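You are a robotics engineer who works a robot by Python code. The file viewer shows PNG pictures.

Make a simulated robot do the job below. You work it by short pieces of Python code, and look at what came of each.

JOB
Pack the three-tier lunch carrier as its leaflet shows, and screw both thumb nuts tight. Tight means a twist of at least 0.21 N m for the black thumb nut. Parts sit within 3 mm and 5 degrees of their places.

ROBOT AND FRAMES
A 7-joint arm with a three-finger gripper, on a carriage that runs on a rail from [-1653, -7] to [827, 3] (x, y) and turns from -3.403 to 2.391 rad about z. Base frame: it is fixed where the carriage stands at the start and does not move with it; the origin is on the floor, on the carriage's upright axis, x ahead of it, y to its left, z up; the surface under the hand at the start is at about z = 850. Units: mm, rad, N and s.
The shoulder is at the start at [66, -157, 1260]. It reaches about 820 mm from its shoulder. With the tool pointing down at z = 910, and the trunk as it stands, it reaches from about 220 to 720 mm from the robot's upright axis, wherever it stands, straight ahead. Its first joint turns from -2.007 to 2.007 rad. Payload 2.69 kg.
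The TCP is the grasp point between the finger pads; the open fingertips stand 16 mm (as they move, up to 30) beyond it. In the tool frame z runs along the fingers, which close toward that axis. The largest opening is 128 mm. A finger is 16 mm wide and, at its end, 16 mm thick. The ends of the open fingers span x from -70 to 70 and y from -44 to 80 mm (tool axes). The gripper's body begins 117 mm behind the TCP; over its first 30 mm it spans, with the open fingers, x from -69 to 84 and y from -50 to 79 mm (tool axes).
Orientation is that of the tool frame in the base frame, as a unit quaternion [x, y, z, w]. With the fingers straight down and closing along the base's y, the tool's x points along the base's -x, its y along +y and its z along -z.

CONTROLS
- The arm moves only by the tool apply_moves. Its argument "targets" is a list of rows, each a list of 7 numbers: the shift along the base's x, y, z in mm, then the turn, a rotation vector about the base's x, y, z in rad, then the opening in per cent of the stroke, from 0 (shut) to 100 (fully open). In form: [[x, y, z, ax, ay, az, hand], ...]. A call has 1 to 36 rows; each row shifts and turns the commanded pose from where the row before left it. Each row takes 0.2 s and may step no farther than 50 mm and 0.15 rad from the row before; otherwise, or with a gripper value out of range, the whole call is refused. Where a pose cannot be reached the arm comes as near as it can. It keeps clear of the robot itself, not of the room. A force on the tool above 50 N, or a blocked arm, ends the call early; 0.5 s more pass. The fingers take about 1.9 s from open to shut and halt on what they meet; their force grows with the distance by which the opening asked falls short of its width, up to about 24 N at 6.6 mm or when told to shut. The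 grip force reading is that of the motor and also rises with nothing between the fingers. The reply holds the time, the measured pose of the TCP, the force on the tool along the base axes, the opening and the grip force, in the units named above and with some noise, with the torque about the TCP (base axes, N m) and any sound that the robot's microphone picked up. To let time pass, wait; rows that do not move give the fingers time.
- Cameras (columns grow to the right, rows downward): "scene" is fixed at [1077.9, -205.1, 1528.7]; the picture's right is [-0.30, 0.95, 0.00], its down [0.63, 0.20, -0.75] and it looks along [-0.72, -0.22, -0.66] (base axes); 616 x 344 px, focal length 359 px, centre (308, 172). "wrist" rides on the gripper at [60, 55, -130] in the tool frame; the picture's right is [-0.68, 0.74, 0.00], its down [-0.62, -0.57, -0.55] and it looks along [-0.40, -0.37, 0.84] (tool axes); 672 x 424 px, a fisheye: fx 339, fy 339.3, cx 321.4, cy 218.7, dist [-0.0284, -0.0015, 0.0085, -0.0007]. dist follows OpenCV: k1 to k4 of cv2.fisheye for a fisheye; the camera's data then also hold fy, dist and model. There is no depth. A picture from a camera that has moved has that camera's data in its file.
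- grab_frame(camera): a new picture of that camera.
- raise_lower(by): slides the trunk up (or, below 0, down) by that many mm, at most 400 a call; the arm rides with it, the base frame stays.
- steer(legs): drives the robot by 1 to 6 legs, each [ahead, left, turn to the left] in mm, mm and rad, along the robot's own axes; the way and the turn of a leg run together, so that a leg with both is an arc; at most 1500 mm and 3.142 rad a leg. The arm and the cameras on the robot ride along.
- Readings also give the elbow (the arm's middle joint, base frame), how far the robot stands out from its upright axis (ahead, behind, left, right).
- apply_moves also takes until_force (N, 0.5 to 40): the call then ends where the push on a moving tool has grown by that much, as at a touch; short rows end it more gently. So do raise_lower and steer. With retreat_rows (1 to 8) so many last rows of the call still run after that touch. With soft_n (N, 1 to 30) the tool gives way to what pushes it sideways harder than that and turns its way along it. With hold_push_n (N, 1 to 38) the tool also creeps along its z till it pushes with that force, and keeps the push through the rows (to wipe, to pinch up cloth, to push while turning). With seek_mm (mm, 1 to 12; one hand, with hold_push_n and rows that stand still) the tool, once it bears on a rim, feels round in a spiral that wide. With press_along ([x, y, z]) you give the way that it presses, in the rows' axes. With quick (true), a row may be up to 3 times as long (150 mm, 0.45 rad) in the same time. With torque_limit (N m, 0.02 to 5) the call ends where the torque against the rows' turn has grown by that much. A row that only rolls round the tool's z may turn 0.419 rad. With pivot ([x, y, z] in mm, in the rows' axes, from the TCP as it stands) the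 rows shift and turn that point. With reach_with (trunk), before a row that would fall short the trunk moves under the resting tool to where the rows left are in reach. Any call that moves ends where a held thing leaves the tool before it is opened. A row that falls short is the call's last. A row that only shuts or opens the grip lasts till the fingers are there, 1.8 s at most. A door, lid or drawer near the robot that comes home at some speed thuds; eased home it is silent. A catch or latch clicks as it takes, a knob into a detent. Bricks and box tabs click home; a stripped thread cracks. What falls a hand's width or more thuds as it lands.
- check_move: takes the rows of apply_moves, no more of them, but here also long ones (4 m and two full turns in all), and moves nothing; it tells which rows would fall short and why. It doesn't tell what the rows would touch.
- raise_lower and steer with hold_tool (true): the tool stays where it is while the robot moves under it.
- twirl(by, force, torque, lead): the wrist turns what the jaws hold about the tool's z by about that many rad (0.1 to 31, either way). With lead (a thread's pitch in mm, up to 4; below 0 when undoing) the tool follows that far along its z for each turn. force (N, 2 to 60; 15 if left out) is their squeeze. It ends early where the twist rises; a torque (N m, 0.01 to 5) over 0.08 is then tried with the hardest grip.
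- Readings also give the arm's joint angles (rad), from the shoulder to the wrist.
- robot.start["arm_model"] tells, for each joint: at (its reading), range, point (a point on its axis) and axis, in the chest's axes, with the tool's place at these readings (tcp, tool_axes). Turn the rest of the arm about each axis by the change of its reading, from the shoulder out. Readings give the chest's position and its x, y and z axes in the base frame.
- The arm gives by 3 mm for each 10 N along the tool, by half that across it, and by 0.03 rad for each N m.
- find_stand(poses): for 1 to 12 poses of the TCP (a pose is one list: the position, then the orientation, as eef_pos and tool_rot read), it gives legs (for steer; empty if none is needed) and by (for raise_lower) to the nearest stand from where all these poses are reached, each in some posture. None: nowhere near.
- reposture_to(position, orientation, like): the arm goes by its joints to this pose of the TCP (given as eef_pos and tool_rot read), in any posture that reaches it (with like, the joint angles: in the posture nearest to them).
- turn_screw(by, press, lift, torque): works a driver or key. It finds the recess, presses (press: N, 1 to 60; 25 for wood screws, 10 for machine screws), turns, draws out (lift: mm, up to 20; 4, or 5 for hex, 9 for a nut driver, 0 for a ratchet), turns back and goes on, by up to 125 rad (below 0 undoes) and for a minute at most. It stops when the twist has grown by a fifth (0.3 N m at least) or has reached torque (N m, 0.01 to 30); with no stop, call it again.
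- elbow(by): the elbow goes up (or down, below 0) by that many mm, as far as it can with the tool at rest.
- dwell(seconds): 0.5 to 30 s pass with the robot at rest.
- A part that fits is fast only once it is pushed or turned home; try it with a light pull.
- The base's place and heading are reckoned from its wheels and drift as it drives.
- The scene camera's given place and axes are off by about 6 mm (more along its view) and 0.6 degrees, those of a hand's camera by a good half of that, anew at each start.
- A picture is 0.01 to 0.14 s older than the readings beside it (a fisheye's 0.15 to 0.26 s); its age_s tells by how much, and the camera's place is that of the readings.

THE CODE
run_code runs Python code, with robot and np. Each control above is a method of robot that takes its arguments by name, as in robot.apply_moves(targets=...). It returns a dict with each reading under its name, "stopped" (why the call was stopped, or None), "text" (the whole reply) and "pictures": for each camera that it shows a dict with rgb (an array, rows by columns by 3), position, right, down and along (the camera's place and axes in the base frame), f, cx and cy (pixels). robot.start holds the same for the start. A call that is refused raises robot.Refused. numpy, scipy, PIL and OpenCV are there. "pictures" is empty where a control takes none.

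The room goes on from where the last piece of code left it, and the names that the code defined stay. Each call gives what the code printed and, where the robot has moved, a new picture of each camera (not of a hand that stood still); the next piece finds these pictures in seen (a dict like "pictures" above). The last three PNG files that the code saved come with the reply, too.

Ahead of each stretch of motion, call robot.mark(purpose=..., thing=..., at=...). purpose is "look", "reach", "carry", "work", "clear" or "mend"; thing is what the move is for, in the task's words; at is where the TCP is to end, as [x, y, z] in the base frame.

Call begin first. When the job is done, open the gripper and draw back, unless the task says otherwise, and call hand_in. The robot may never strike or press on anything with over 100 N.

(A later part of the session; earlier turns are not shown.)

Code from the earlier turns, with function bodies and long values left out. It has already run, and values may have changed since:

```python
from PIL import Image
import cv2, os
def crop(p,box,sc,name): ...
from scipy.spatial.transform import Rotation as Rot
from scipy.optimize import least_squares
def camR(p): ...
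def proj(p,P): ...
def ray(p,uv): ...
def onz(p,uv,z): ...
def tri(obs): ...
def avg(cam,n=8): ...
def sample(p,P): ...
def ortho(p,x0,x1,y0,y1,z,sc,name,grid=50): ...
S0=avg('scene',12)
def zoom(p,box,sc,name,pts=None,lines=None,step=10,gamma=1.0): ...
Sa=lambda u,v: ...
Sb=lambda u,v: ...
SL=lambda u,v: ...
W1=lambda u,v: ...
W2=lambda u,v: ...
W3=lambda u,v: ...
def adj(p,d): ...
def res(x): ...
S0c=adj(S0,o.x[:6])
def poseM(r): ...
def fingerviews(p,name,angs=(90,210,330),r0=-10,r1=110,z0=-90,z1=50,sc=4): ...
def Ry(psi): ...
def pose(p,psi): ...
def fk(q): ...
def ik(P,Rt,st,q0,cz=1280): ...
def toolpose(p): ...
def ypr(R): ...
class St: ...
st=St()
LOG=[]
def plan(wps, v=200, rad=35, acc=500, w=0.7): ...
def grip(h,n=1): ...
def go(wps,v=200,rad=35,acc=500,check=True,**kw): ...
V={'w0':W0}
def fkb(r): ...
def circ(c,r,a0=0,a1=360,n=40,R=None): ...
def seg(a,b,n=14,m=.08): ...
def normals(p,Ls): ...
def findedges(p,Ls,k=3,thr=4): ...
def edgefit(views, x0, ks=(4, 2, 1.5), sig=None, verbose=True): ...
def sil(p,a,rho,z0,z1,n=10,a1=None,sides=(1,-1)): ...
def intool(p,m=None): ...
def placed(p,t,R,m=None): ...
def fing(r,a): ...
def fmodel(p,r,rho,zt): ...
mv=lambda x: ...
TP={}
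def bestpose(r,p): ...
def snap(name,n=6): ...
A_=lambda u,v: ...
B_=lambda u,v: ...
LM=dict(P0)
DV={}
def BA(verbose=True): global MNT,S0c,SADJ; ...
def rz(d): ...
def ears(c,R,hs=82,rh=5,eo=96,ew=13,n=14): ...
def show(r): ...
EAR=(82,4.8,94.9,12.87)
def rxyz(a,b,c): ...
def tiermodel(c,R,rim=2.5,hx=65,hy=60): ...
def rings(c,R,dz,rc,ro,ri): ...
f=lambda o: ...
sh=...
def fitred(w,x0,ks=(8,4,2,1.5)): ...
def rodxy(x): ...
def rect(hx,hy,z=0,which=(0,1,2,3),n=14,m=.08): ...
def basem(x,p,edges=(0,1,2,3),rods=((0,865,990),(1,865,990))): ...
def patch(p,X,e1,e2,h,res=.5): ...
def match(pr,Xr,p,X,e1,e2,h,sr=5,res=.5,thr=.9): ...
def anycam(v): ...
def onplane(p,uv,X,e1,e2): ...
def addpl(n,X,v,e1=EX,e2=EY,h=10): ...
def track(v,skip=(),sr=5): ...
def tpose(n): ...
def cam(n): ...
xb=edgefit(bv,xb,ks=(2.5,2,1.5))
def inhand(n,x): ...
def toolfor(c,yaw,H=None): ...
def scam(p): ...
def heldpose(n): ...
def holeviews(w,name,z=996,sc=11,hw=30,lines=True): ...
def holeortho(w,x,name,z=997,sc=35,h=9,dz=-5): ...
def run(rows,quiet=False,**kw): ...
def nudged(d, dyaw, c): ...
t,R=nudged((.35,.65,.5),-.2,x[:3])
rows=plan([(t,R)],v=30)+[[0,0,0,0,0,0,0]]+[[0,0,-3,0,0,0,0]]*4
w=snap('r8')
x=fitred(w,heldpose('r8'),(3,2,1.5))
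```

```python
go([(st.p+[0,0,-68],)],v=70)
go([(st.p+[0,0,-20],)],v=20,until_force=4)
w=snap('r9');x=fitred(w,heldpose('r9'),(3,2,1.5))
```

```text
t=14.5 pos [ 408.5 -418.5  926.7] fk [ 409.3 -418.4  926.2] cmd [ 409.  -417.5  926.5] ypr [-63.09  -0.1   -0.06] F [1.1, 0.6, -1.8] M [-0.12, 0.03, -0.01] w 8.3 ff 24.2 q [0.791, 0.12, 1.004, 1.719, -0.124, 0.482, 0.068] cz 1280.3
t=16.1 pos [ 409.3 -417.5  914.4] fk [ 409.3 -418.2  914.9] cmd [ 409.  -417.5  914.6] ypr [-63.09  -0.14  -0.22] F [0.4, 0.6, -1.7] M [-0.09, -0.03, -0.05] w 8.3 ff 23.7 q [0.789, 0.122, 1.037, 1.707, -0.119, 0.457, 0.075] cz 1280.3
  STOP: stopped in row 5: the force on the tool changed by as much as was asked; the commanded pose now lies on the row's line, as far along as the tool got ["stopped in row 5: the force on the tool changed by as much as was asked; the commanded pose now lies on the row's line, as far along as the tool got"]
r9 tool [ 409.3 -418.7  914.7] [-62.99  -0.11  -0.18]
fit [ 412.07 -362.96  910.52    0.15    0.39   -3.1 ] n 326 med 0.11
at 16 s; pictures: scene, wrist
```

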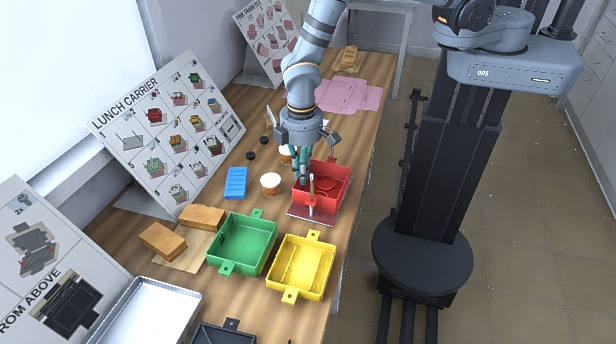

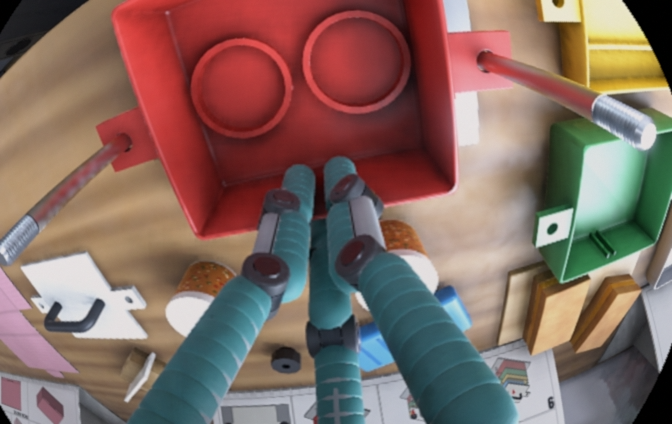

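```python
def far(p,c,r,span=80,n=24,near=False):
    d=np.asarray(c)[:2]-np.asarray(p['position'])[:2];a=np.degrees(np.arctan2(d[1],d[0]))+(180 if near else 0);return circ(c,r,a-span,a+span,n)
def csil(p,c,r0,z0,r1,z1,n=10):
    # silhouette of an upright cone frustum
    o=np.asarray(p['position']);d=o[:2]-np.asarray(c)[:2];L=np.linalg.norm(d);ang=np.arctan2(d[1],d[0]);rc=r0+(r1-r0)*(o[2]-z0)/(z1-z0);b=np.arccos(np.clip(rc/L,-1,1))
    return [seg(np.r_[c[:2]+r0*np.array([np.cos(ang+s*b),np.sin(ang+s*b)]),z0],np.r_[c[:2]+r1*np.array([np.cos(ang+s*b),np.sin(ang+s*b)]),z1],n,.05) for s in(1,-1)]
def potm(x,p): # x,y,ztop,rl,th,rb,zb,rm
    return [circ(x[:3],x[3]),far(p,x[:3]-[0,0,x[4]],x[3],60,near=True),far(p,np.r_[x[:2],x[6]],x[5],60,near=True)]+csil(p,x[:2],x[5],x[6],x[7],875)
vs_=[cam(n) for n in('w0','r1','r2','r4')]
xp1=edgefit([(p,potm) for p in vs_]+[(S0c,lambda x,p:[circ(x[:3],x[3])])],[295,-497.5,893.6,27,5,22,851,24],ks=(3,2,1.5))
xp2=edgefit([(cam(n),potm) for n in('w0','r1','r4','r5')]+[(S0c,lambda x,p:[circ(x[:3],x[3])])],np.r_[436.8,-496.5,xp1[2:]],ks=(3,2,1.5))
zoom(cam('r2'),(510,210,610,320),7,'a.png',lines=potm(xp1,cam('r2')))
Image.fromarray(np.hstack([zoom(cam('r2'),(510,210,610,320),7,None,lines=potm(xp1,cam('r2'))),zoom(cam('r2'),(510,210,610,320),7,None)])).save('a.png')
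w=cam('r9')
rodm=lambda x,p:sum([sil(p,q,x[4],920,965,12)+sil(p,q,x[5],984,994,6) for q in rodxy(x)],[])+[circ(np.r_[rodxy(x)[1],x[2]],x[6],n=20)]
xr=edgefit([(w,rodm)],[412.3,-362.8,996.5,-3.3,3.5,4,3],ks=(5,3,2))
zoom(w,(0,0,672,300),2.2,'b.png',lines=rodm(xr,w))
zoom(w,(560,70,672,170),10,'c.png',lines=[circ(np.r_[rodxy(xr)[1],z],4) for z in(980,)])
```

```text
fit [ 295.28 -497.8   895.32   26.82    5.93   22.87  853.12   24.38] n 468 med 0.12
fit [ 436.31 -496.33  895.86   26.86    5.82   22.8   853.59   24.04] n 458 med 0.12
fit [ 411.85 -362.87  997.41   -3.23    3.95    3.96    3.06] n 87 med 0.15
at 16 s; pictures: a.png, b.png, c.png
```

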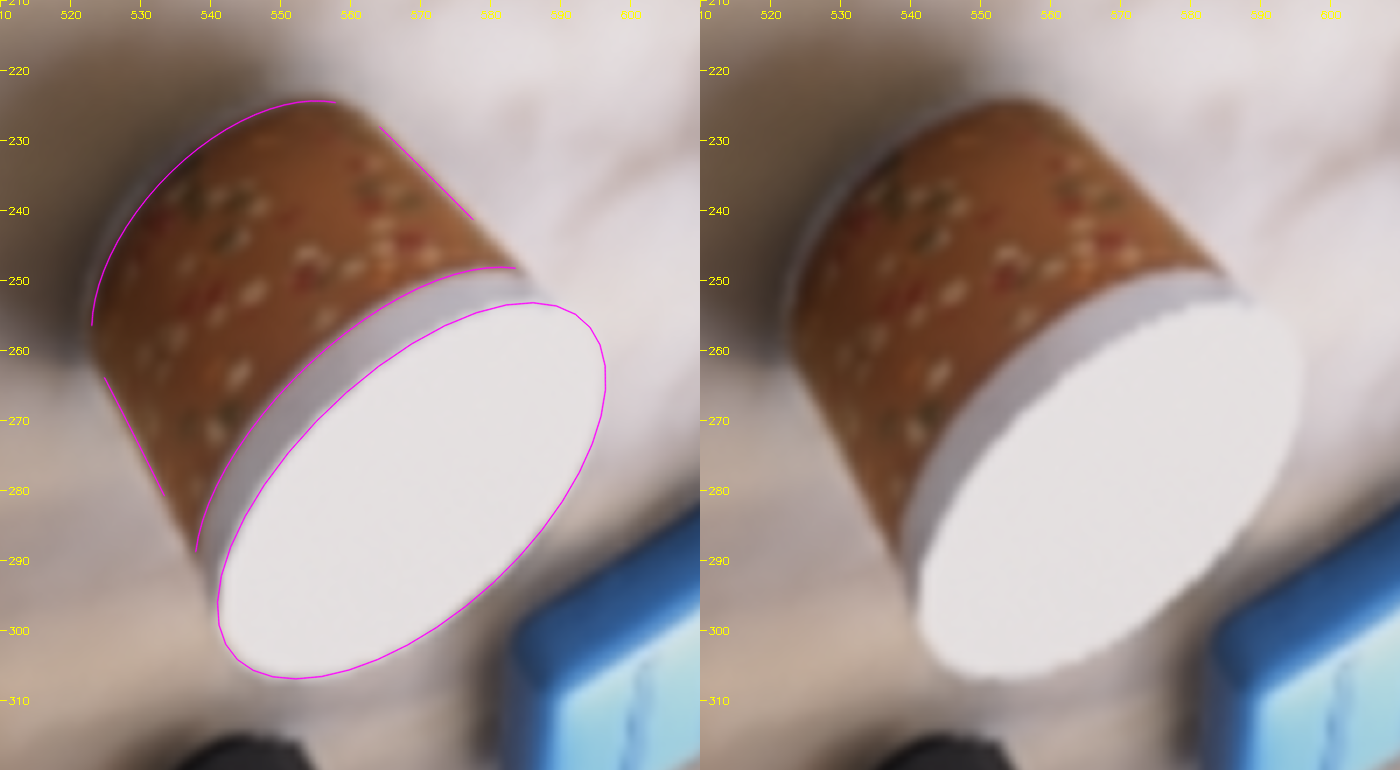

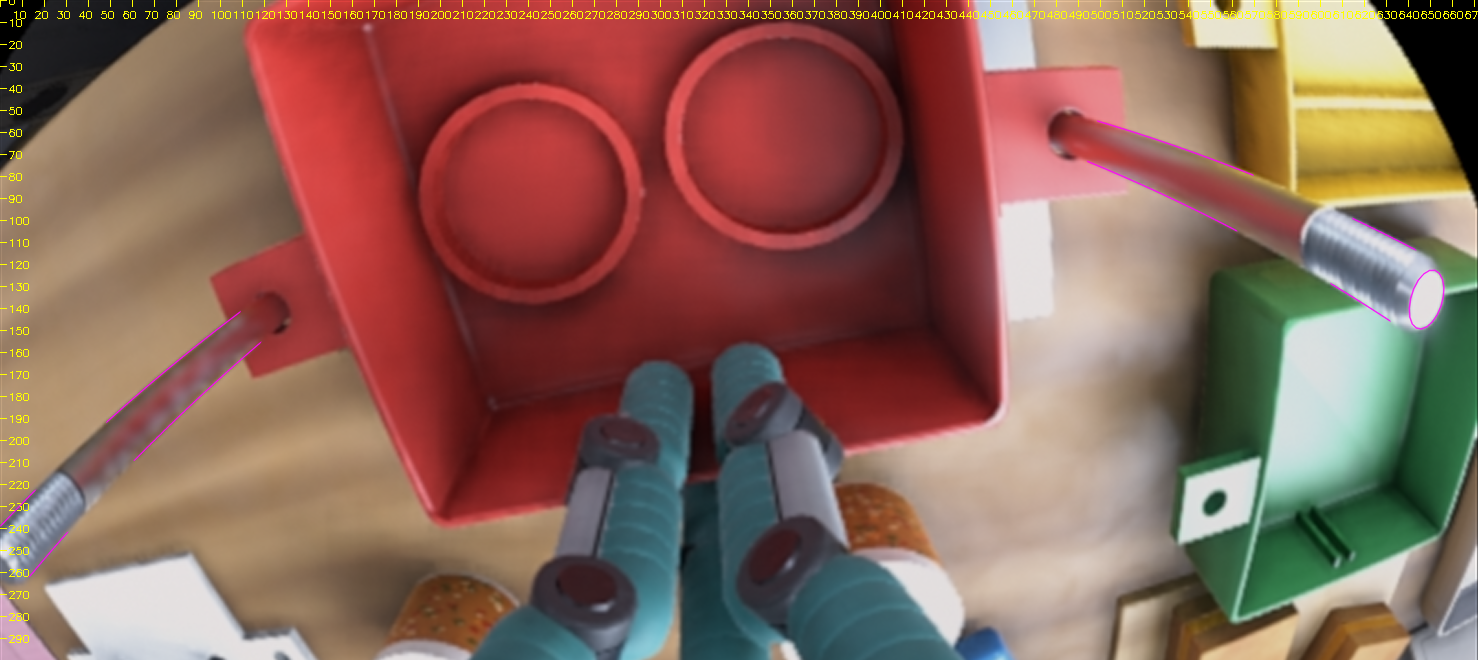

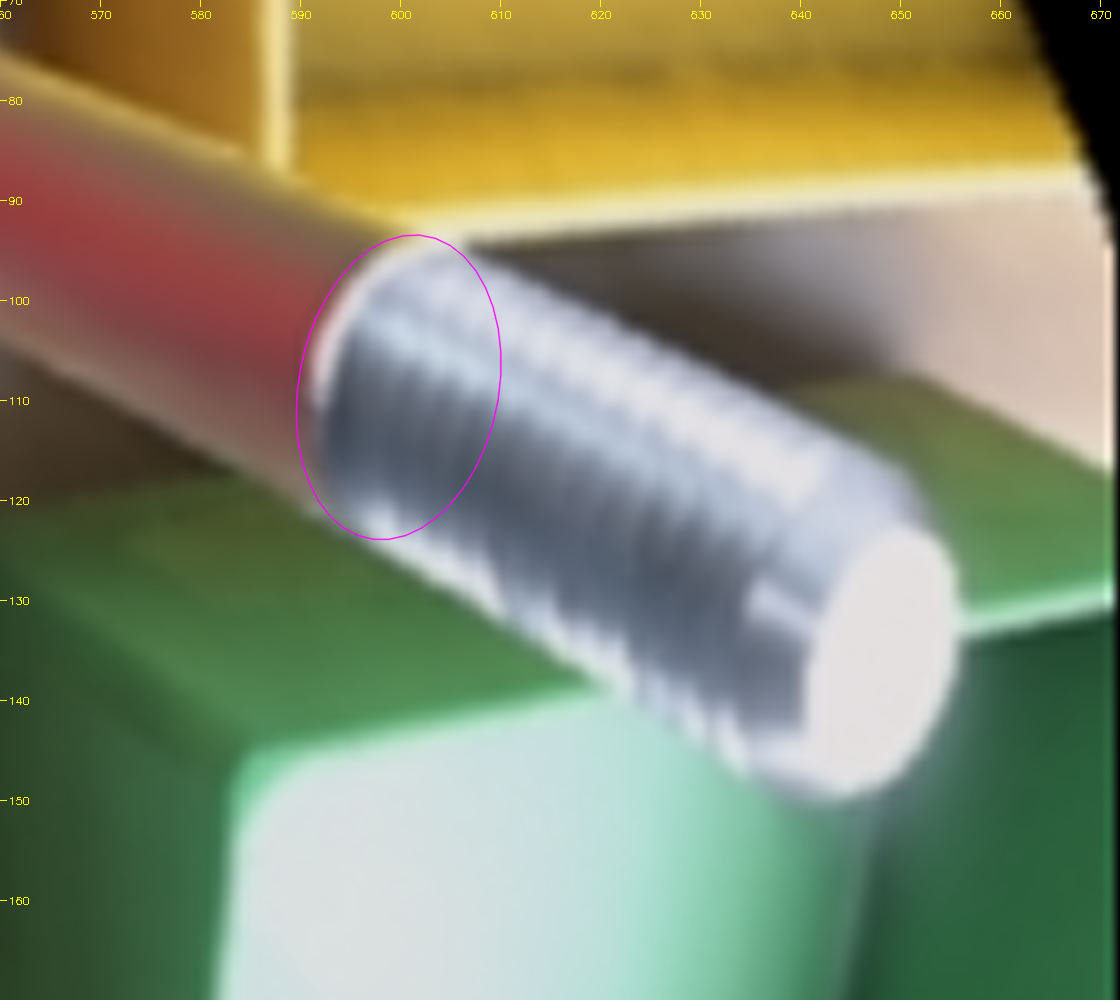

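```python
BC=np.array([412.1,-362.8]);BY=-3.27
robot.mark(purpose='clear',thing='red tier',at=[409,-417.5,965])
run([[0,0,-.6,0,0,0,0],[0,0,0,0,0,0,22]])
robot.mark(purpose='reach',thing='first pot',at=[295.3,-497.8,912])
go([((409,-417.5,972),None,24),((320,-481,968),-88,58),((295.3,-497.8,948),-93.3,58)],v=150,rad=22)
w=snap('p1')
zoom(w,(180,90,460,330),5,'a.png',lines=potm(xp1,w))
```

```text
t=16.9 pos [ 409.1 -418.3  914.4] fk [ 410.5 -417.1  914.5] cmd [ 409.  -417.5  914. ] ypr [-63.5   -0.04  -0.16] F [0.4, 0.2, 1.0] M [-0.04, -0.01, -0.01] w 28.4 ff 0.0 q [0.785, 0.124, 1.038, 1.707, -0.117, 0.456, 0.084] cz 1280.3
t=18.9 pos [ 295.9 -497.8  948.2] fk [ 295.6 -497.4  948.5] cmd [ 295.3 -497.8  948. ] ypr [-93.24  -0.     0.16] F [-0.9, -0.3, -0.2] M [-0.03, 0.03, -0.01] w 73.7 ff 0.1 q [0.927, 0.286, 0.962, 1.677, -0.141, 0.586, 0.258] cz 1280.4
p1 tool [ 295.6 -497.9  948.2] [-93.21  -0.1    0.19]
at 19 s; pictures: scene, wrist, a.png
```

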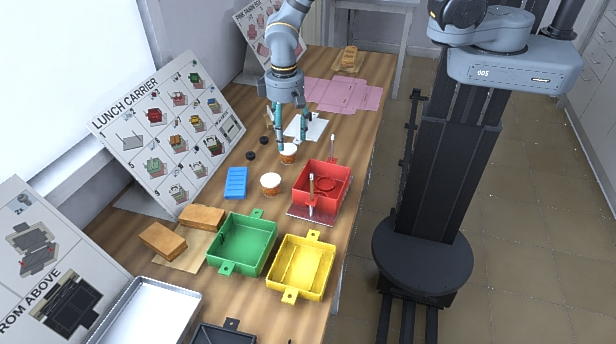

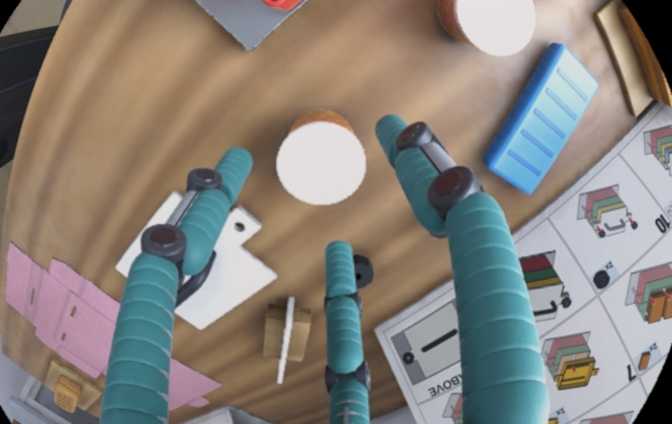

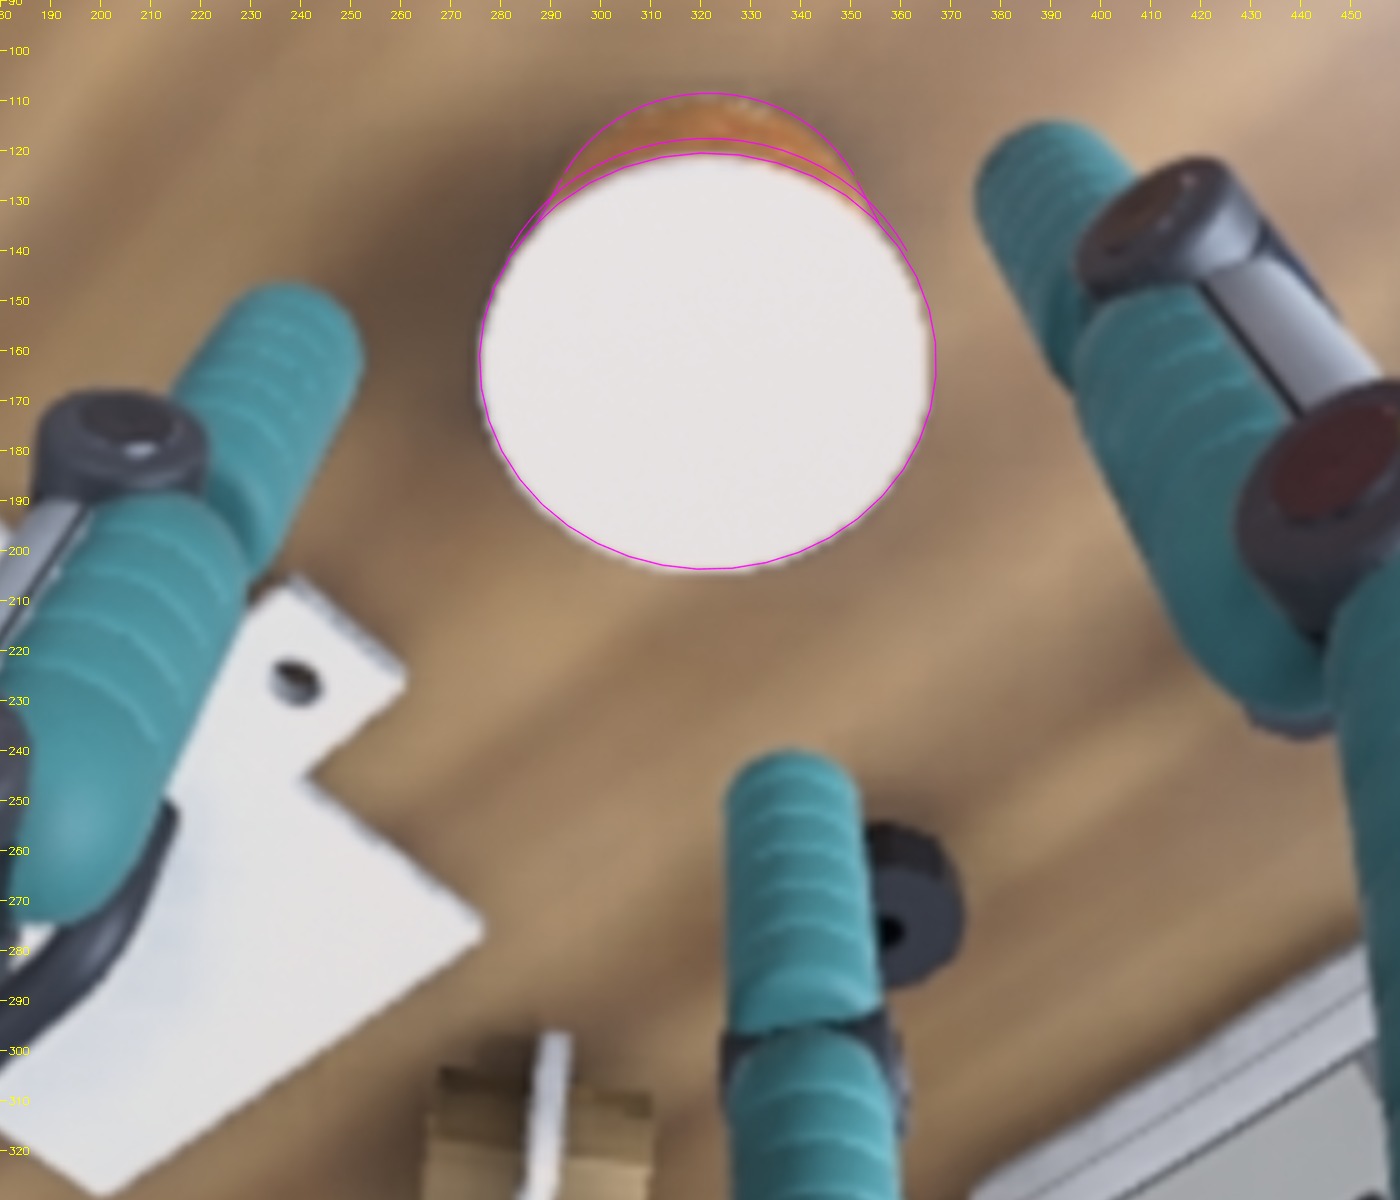

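```python
def tipm(p,r,zt,rho,R8=7.92):
    L=[];o=np.asarray(p['position'])
    for a in(90,210,330):
        c=np.r_[fing(r,a),zt-rho];d=o[:2]-c[:2];a0=np.arctan2(d[1],d[0]);P=[]
        for b in a0+np.radians(np.linspace(-75,75,25)):
            e=np.array([np.cos(b),np.sin(b),0]);q=c+(R8-rho)*e;A=e@(q-o);B=(q-o)[2]
            be=np.arcsin(-rho/np.hypot(A,B))-np.arctan2(A,B);P.append(q+rho*(np.cos(be)*e+np.array([0,0,np.sin(be)])))
        L.append(np.array(P))
    return L
tv=[('w0',128.4),('p1',74),('r1',44.7),('r4',8.3)]
xt=edgefit([(intool(V[n]),(lambda i:lambda x,p:tipm(p,x[5+i],x[i],x[4]))(i)) for i,(n,wd) in enumerate(tv)],[16,28,30,30,3]+[wd/2+8.1 for n,wd in tv],ks=(3,2,1.5))
x=edgefit([(w,lambda x,p:[far(p,x[:3],x[3],90),far(p,x[:3]-[0,0,x[4]],x[3],70,near=True)]),(cam('r2'),lambda x,p:[circ(x[:3],x[3]),far(p,x[:3]-[0,0,x[4]],x[3],60,near=True)]),(cam('r1'),lambda x,p:[circ(x[:3],x[3]),far(p,x[:3]-[0,0,x[4]],x[3],60,near=True)])],xp1[:5])
```

```text
fit [15.12 27.47 29.49 27.55  0.73 72.17 45.04 30.55 12.06] n 285 med 0.12
fit [ 294.89 -497.59  895.53   26.74    6.2 ] n 160 med 0.14
at 19 s; pictures: none, as the robot has not moved
```

```python
ztip=lambda wd:29.5-73.5+np.sqrt(73.5**2-(wd/2+8.1-28.6)**2)
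pc=lambda wd:wd/128*100
go([((294.9,-497.6,912.5),)],v=80)
grip(pc(49.5))
w=snap('p2')
lidm=lambda x,p:[far(p,x[:3],26.75,90),far(p,x[:3]-[0,0,6.2],26.75,70,near=True)]
x=edgefit([(w,lidm)],[294.9,-497.6,895.5]);t,R=tpose('p2');print(R.T@(x-t))
zoom(w,(220,90,420,290),6,'a.png',lines=potm(np.r_[x,xp1[3:]],w))
```

```text
t=19.9 pos [ 294.6 -498.   913.1] fk [ 294.8 -497.4  912.3] cmd [ 294.9 -497.6  912.5] ypr [-93.08  -0.08   0.08] F [0.5, -1.1, -1.1] M [0.02, 0.03, 0.0] w 73.7 ff 0.0 q [0.922, 0.293, 1.065, 1.641, -0.124, 0.508, 0.278] cz 1280.4
t=20.7 pos [ 294.5 -497.7  913. ] fk [ 294.9 -497.7  912.2] cmd [ 294.9 -497.6  912.5] ypr [-93.08   0.    -0.  ] F [0.9, 0.1, 0.7] M [0.01, 0.0, 0.01] w 51.9 ff 6.0 q [0.922, 0.293, 1.065, 1.641, -0.124, 0.506, 0.278] cz 1280.3
  STOP: None ['mean force: [0.21, 0.27, 0.15]']
p2 tool [ 294.7 -497.7  912.3] [-93.09  -0.02   0.12]
fit [ 294.34 -498.63  893.6 ] n 45 med 0.12
[-0.94693479 -0.30715386 18.69274544]
at 21 s; pictures: scene, wrist, a.png
```

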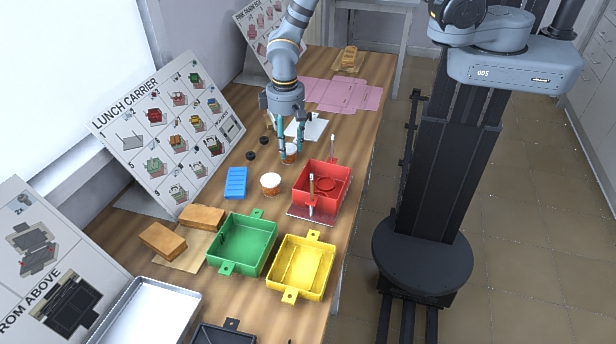

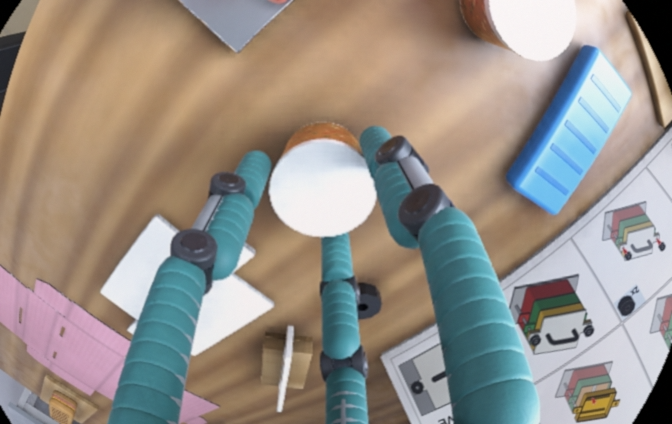

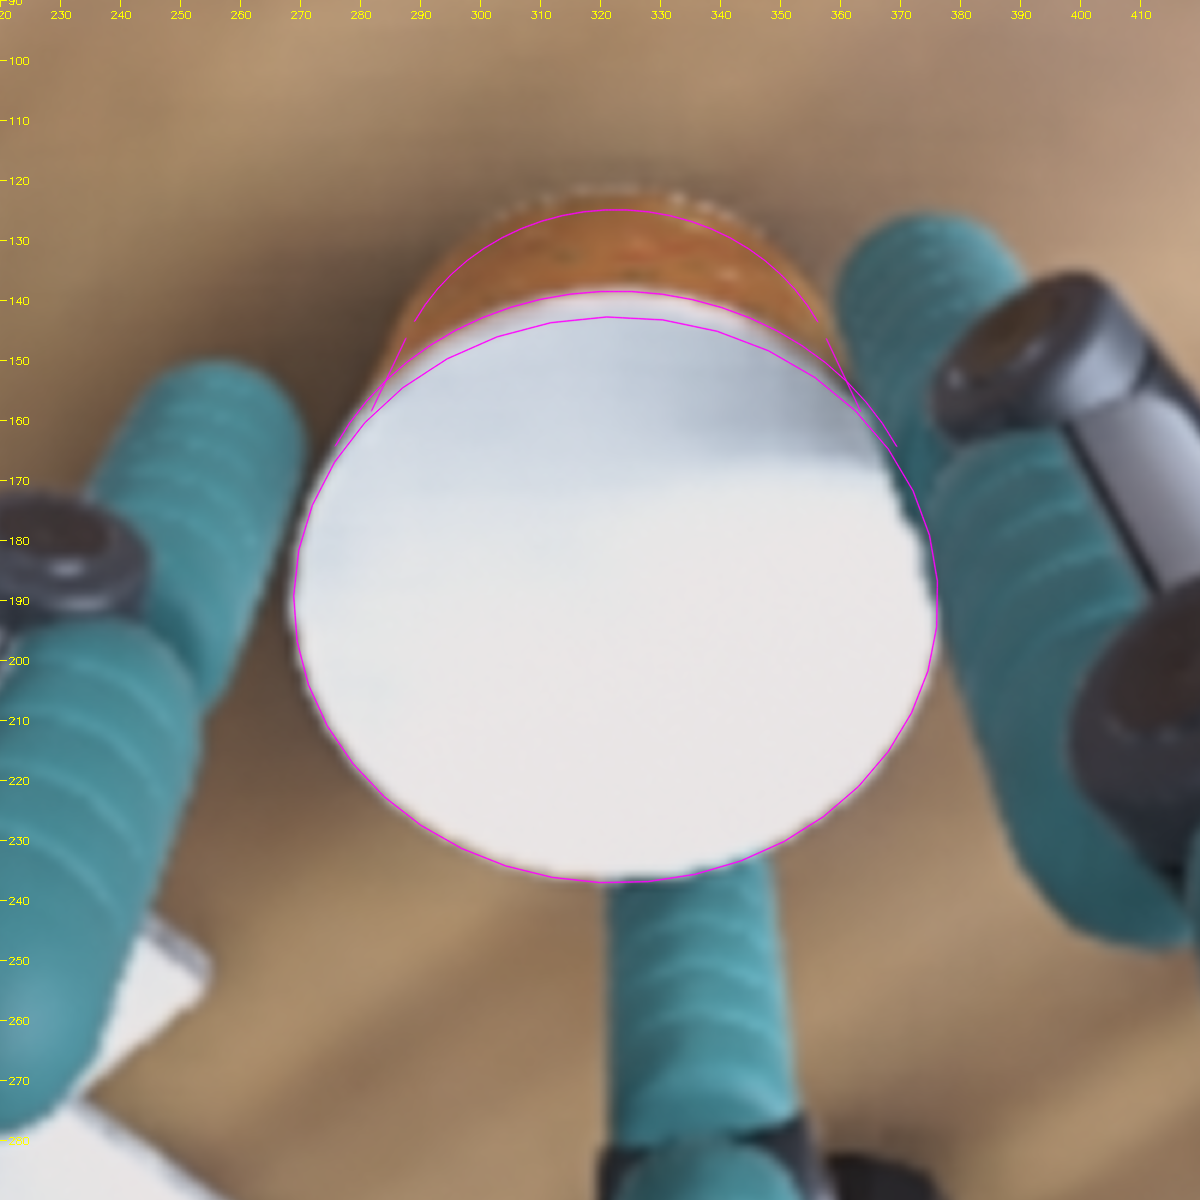

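```python
RC=np.array([412.07,-362.95]);ring1=RC-30.8*rz(-3.2)[:2,0];ring2=RC+30.8*rz(-3.2)[:2,0]
robot.mark(purpose='carry',thing='first pot',at=[ring1[0],ring1[1],923])
grip(pc(46.4))
go([((297,-496,960),),((383,-455,987),),((ring1[0],ring1[1],987),),((ring1[0],ring1[1],955),)],v=130,rad=30)
w=snap('p3')
RM=lambda x:rings(x[:3],rz(x[3]),*sh[10:14])+tiermodel(x[:3],rz(x[3]),*sh[7:10])
zoom(w,(130,0,520,330),3.6,'a.png',lines=RM(np.r_[RC,909.3,-3.2]))
zoom(w,(250,60,400,190),8,'b.png')
```

```text
t=21.3 pos [ 294.5 -497.7  913. ] fk [ 294.9 -497.7  912.2] cmd [ 294.9 -497.6  912.5] ypr [-93.08   0.    -0.  ] F [-0.6, -0.7, -0.4] M [0.0, 0.0, -0.02] w 51.6 ff 18.2 q [0.922, 0.293, 1.065, 1.641, -0.124, 0.506, 0.278] cz 1280.3
  STOP: None ['mean force: [0.06, -0.05, 0.21]']
t=23.8 pos [ 380.6 -362.4  955. ] fk [ 381.6 -360.9  954.2] cmd [ 381.3 -361.2  955. ] ypr [-93.08   0.08   0.08] F [-0.1, -0.4, -1.0] M [0.01, 0.03, 0.0] w 51.9 ff 14.7 q [0.628, 0.321, 0.826, 2.04, -0.073, 0.323, 0.586] cz 1280.3
p3 tool [ 381.3 -361.6  954.3] [-93.09   0.02   0.14]
at 24 s; pictures: scene, wrist, a.png, b.png
```

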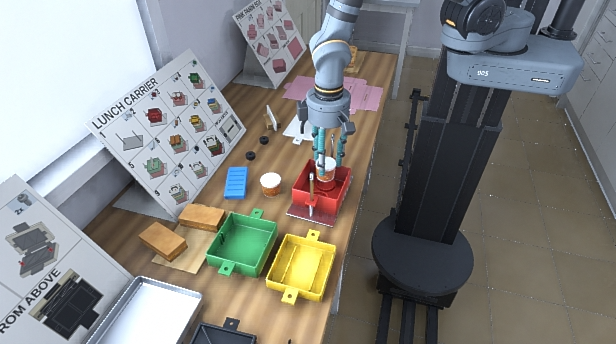

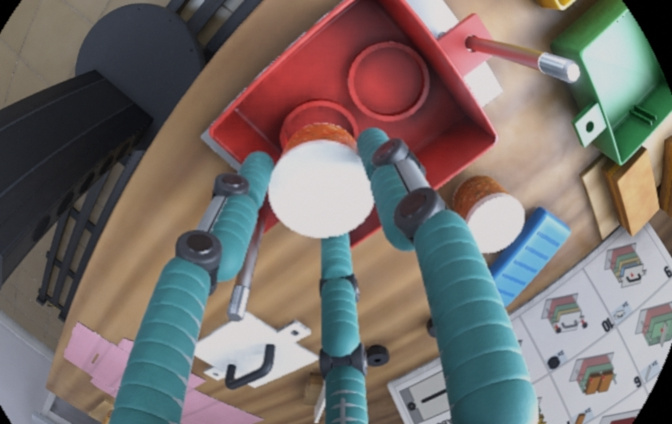

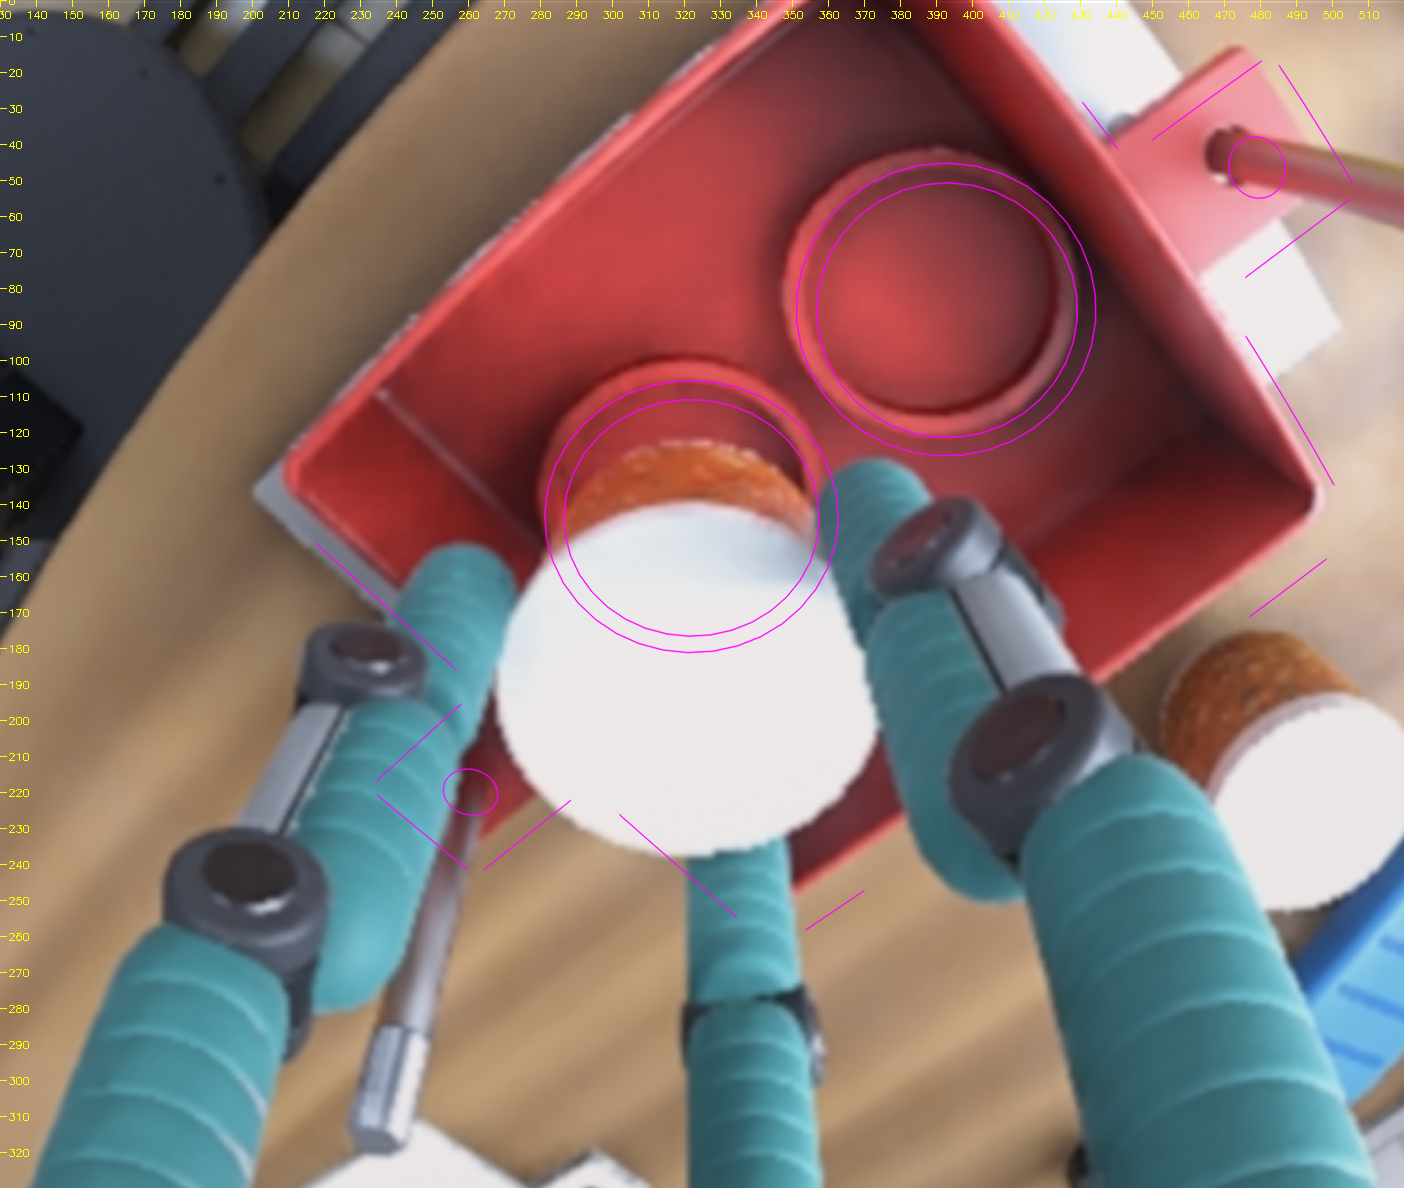

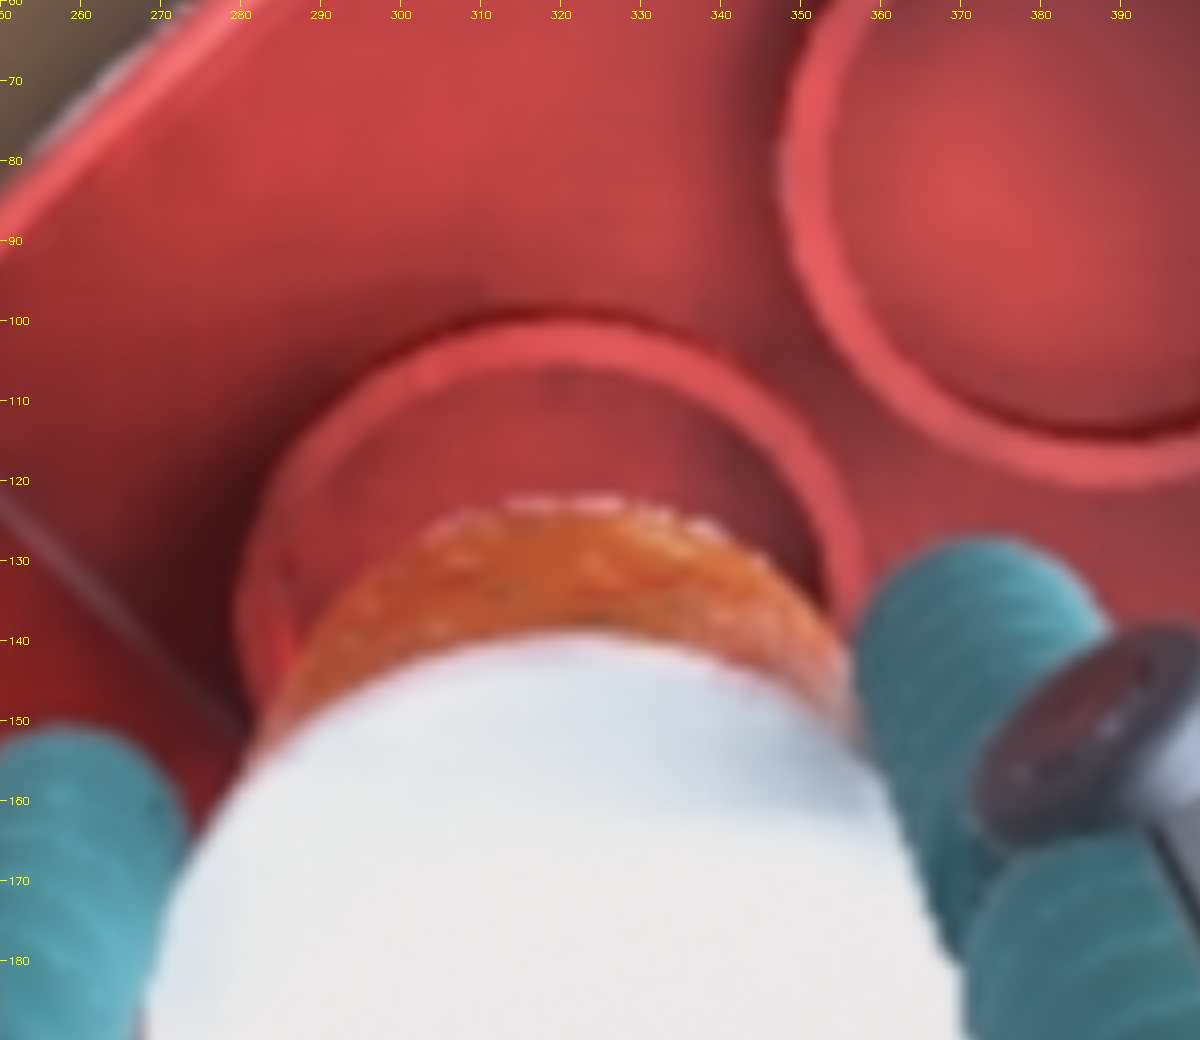

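```python
def vfit(v,skip=(),sig=(.4,.4,.4,1.2,1.2,1.2),sr=5):
    DV.pop(v,None);g=track(v,skip,sr);X=np.array([LM[a[1]] for a in g]);U=np.array([a[2] for a in g])
    if len(g)<2: print('no landmarks');return cam(v)
    def res(d):
        DV[v]=d;return np.r_[((proj(cam(v),X)-U)/.35).ravel(),d/np.array(sig)]
    o=least_squares(res,np.zeros(6),loss='soft_l1');DV[v]=o.x;print(v,len(g),'landmarks',[a[1] for a in g],'dv',np.round(o.x,2),'rms',np.round(.35*np.sqrt((o.fun[:-6]**2).mean()),2));return cam(v)
w=vfit('p3')
def m3(x,p):
    hx,hy,rim=sh[8],sh[9],sh[7]
    L=ears(np.zeros(3),np.eye(3),*EAR)[1:4]+[seg((hx,-52,rim),(hx,-16,rim)),seg((hx,15,rim),(hx,30,rim),6),seg((20,-hy,rim),(58,-hy,rim),10),seg((-35,-hy,rim),(-50,-hy,rim),10),seg((-55,hy,rim),(30,hy,rim))]
    L+=[circ((sh[11],0,sh[10]),r,n=36) for r in sh[12:14]]+[circ((-sh[11],0,sh[10]),r,-30,130,n=18) for r in sh[12:14]]
    return [l@rxyz(*x[3:6]).T+x[:3] for l in L]
x3=edgefit([(w,m3)],np.r_[RC,903,0,0,-3.2],ks=(6,4,2,1.5))
rodm=lambda x,p:sil(p,rodxy(x)[0],3.95,935,975,12)+sil(p,rodxy(x)[1],3.95,920,975,12)+[circ(np.r_[q,x[2]],3.06,n=20) for q in rodxy(x)]
xr=edgefit([(w,rodm)],[412,-362.8,997,-3.3],ks=(5,3,2))
zoom(w,(180,0,600,330),3.4,'a.png',lines=m3(x3,w)+rodm(xr,w)+basem(xb,w,rods=()))
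zoom(cam('p2'),(170,0,310,70),8,'b.png',lines=basem(xb,w,rods=()))
S2=avg('scene',8)
Image.fromarray(np.hstack([zoom(scam(s_),(280,140,360,230),8,None) for s_ in(S0,S2)])).save('c.png')
```

```text
no landmarks
fit [ 410.62 -360.13  901.37   -0.36   -2.37   -2.97] n 195 med 0.14
fit [ 412.95 -361.81  995.29   -3.51] n 60 med 0.4
at 24 s; pictures: a.png, b.png, c.png
```

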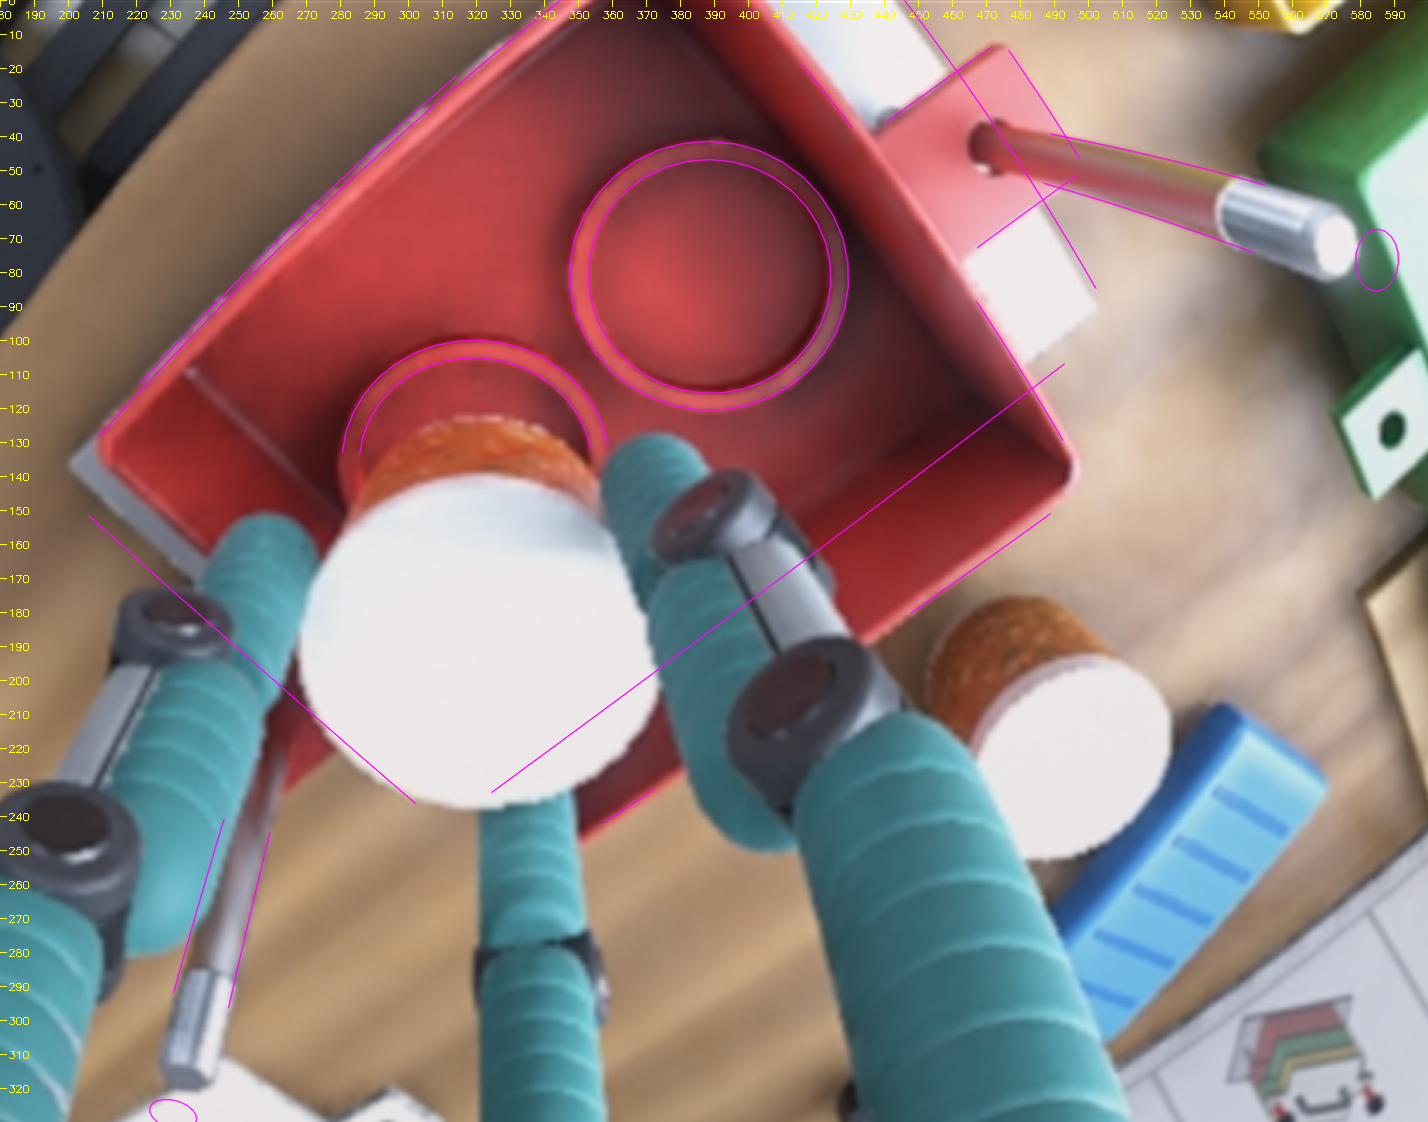

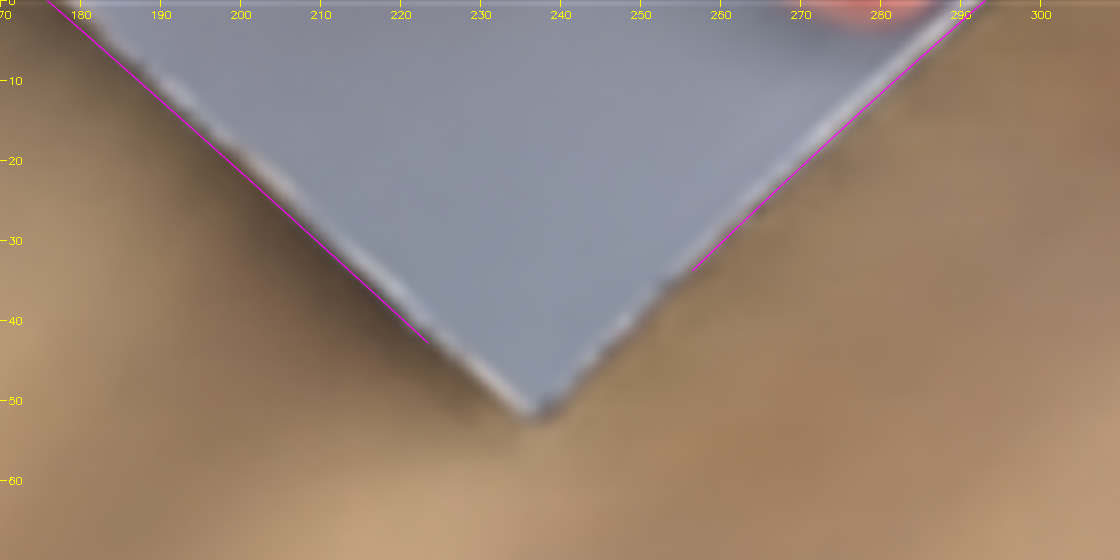

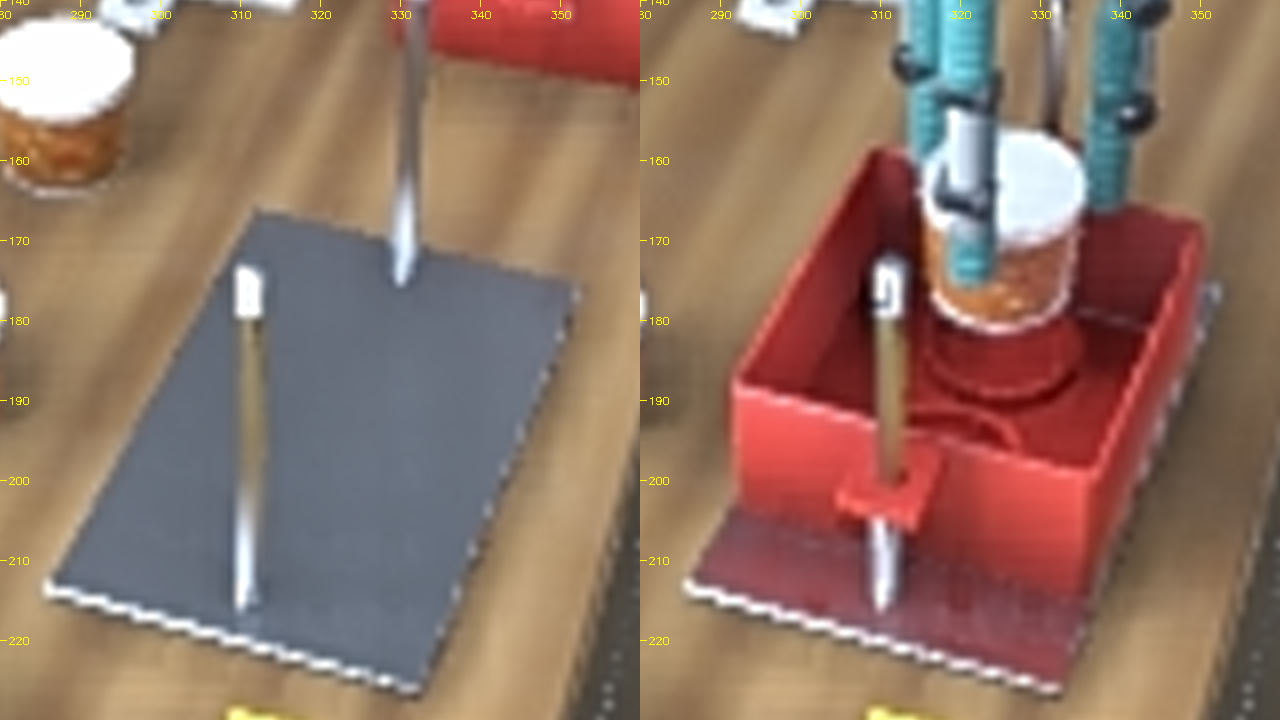

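```python
def snap(name,n=6,wait=True):
    if wait: st.r=robot.dwell(seconds=.5);show(st.r)
    p=avg('wrist',n); V[name]=p; TP[name]=bestpose(st.r,p); DV.pop(name,None); print(name,'tool',np.round(TP[name][0],1),ypr(TP[name][1])); return cam(name)
w=snap('p3');w=vfit('p3')
x3=edgefit([(w,m3)],np.r_[RC,909,0,0,-3.2],ks=(4,2,1.5))
xr=edgefit([(w,rodm)],[412,-362.8,997,-3.3],ks=(5,3,2))
zoom(w,(180,0,600,340),3.4,'a.png',lines=m3(x3,w)+rodm(xr,w)+basem(xb,w,rods=()))
print(tpose('p3')[0])
```

```text
t=24.3 pos [ 380.3 -362.   955.4] fk [ 381.  -361.2  954.8] cmd [ 381.3 -361.2  955. ] ypr [-93.08   0.    -0.  ] F [0.1, 0.3, -2.4] M [0.01, -0.02, 0.0] w 51.9 ff 15.0 q [0.628, 0.323, 0.824, 2.042, -0.072, 0.321, 0.586] cz 1280.3
  STOP: None ['mean force: [0.11, -0.14, -0.64]']
p3 tool [ 380.9 -361.5  954.7] [-93.11  -0.04   0.07]
p3 16 landmarks ['L3', 'L4', 'L5', 'L6', 'L8', 'P0', 'P1', 'P5', 'P6', 'P7', 'plidh-', 'plidh+', 'plid--', 'plid+-', 'pgrh-', 'pnut1'] dv [-1.07 -0.32 -0.38 -0.81 -1.21  0.75] rms 0.35
fit [ 409.3  -361.33  909.05   -0.57   -2.35   -2.99] n 196 med 0.19
fit [ 411.46 -363.1   996.6    -3.36] n 85 med 0.36
[ 379.82690211 -361.82297597  954.37014831]
at 24 s; pictures: scene, wrist, a.png
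```

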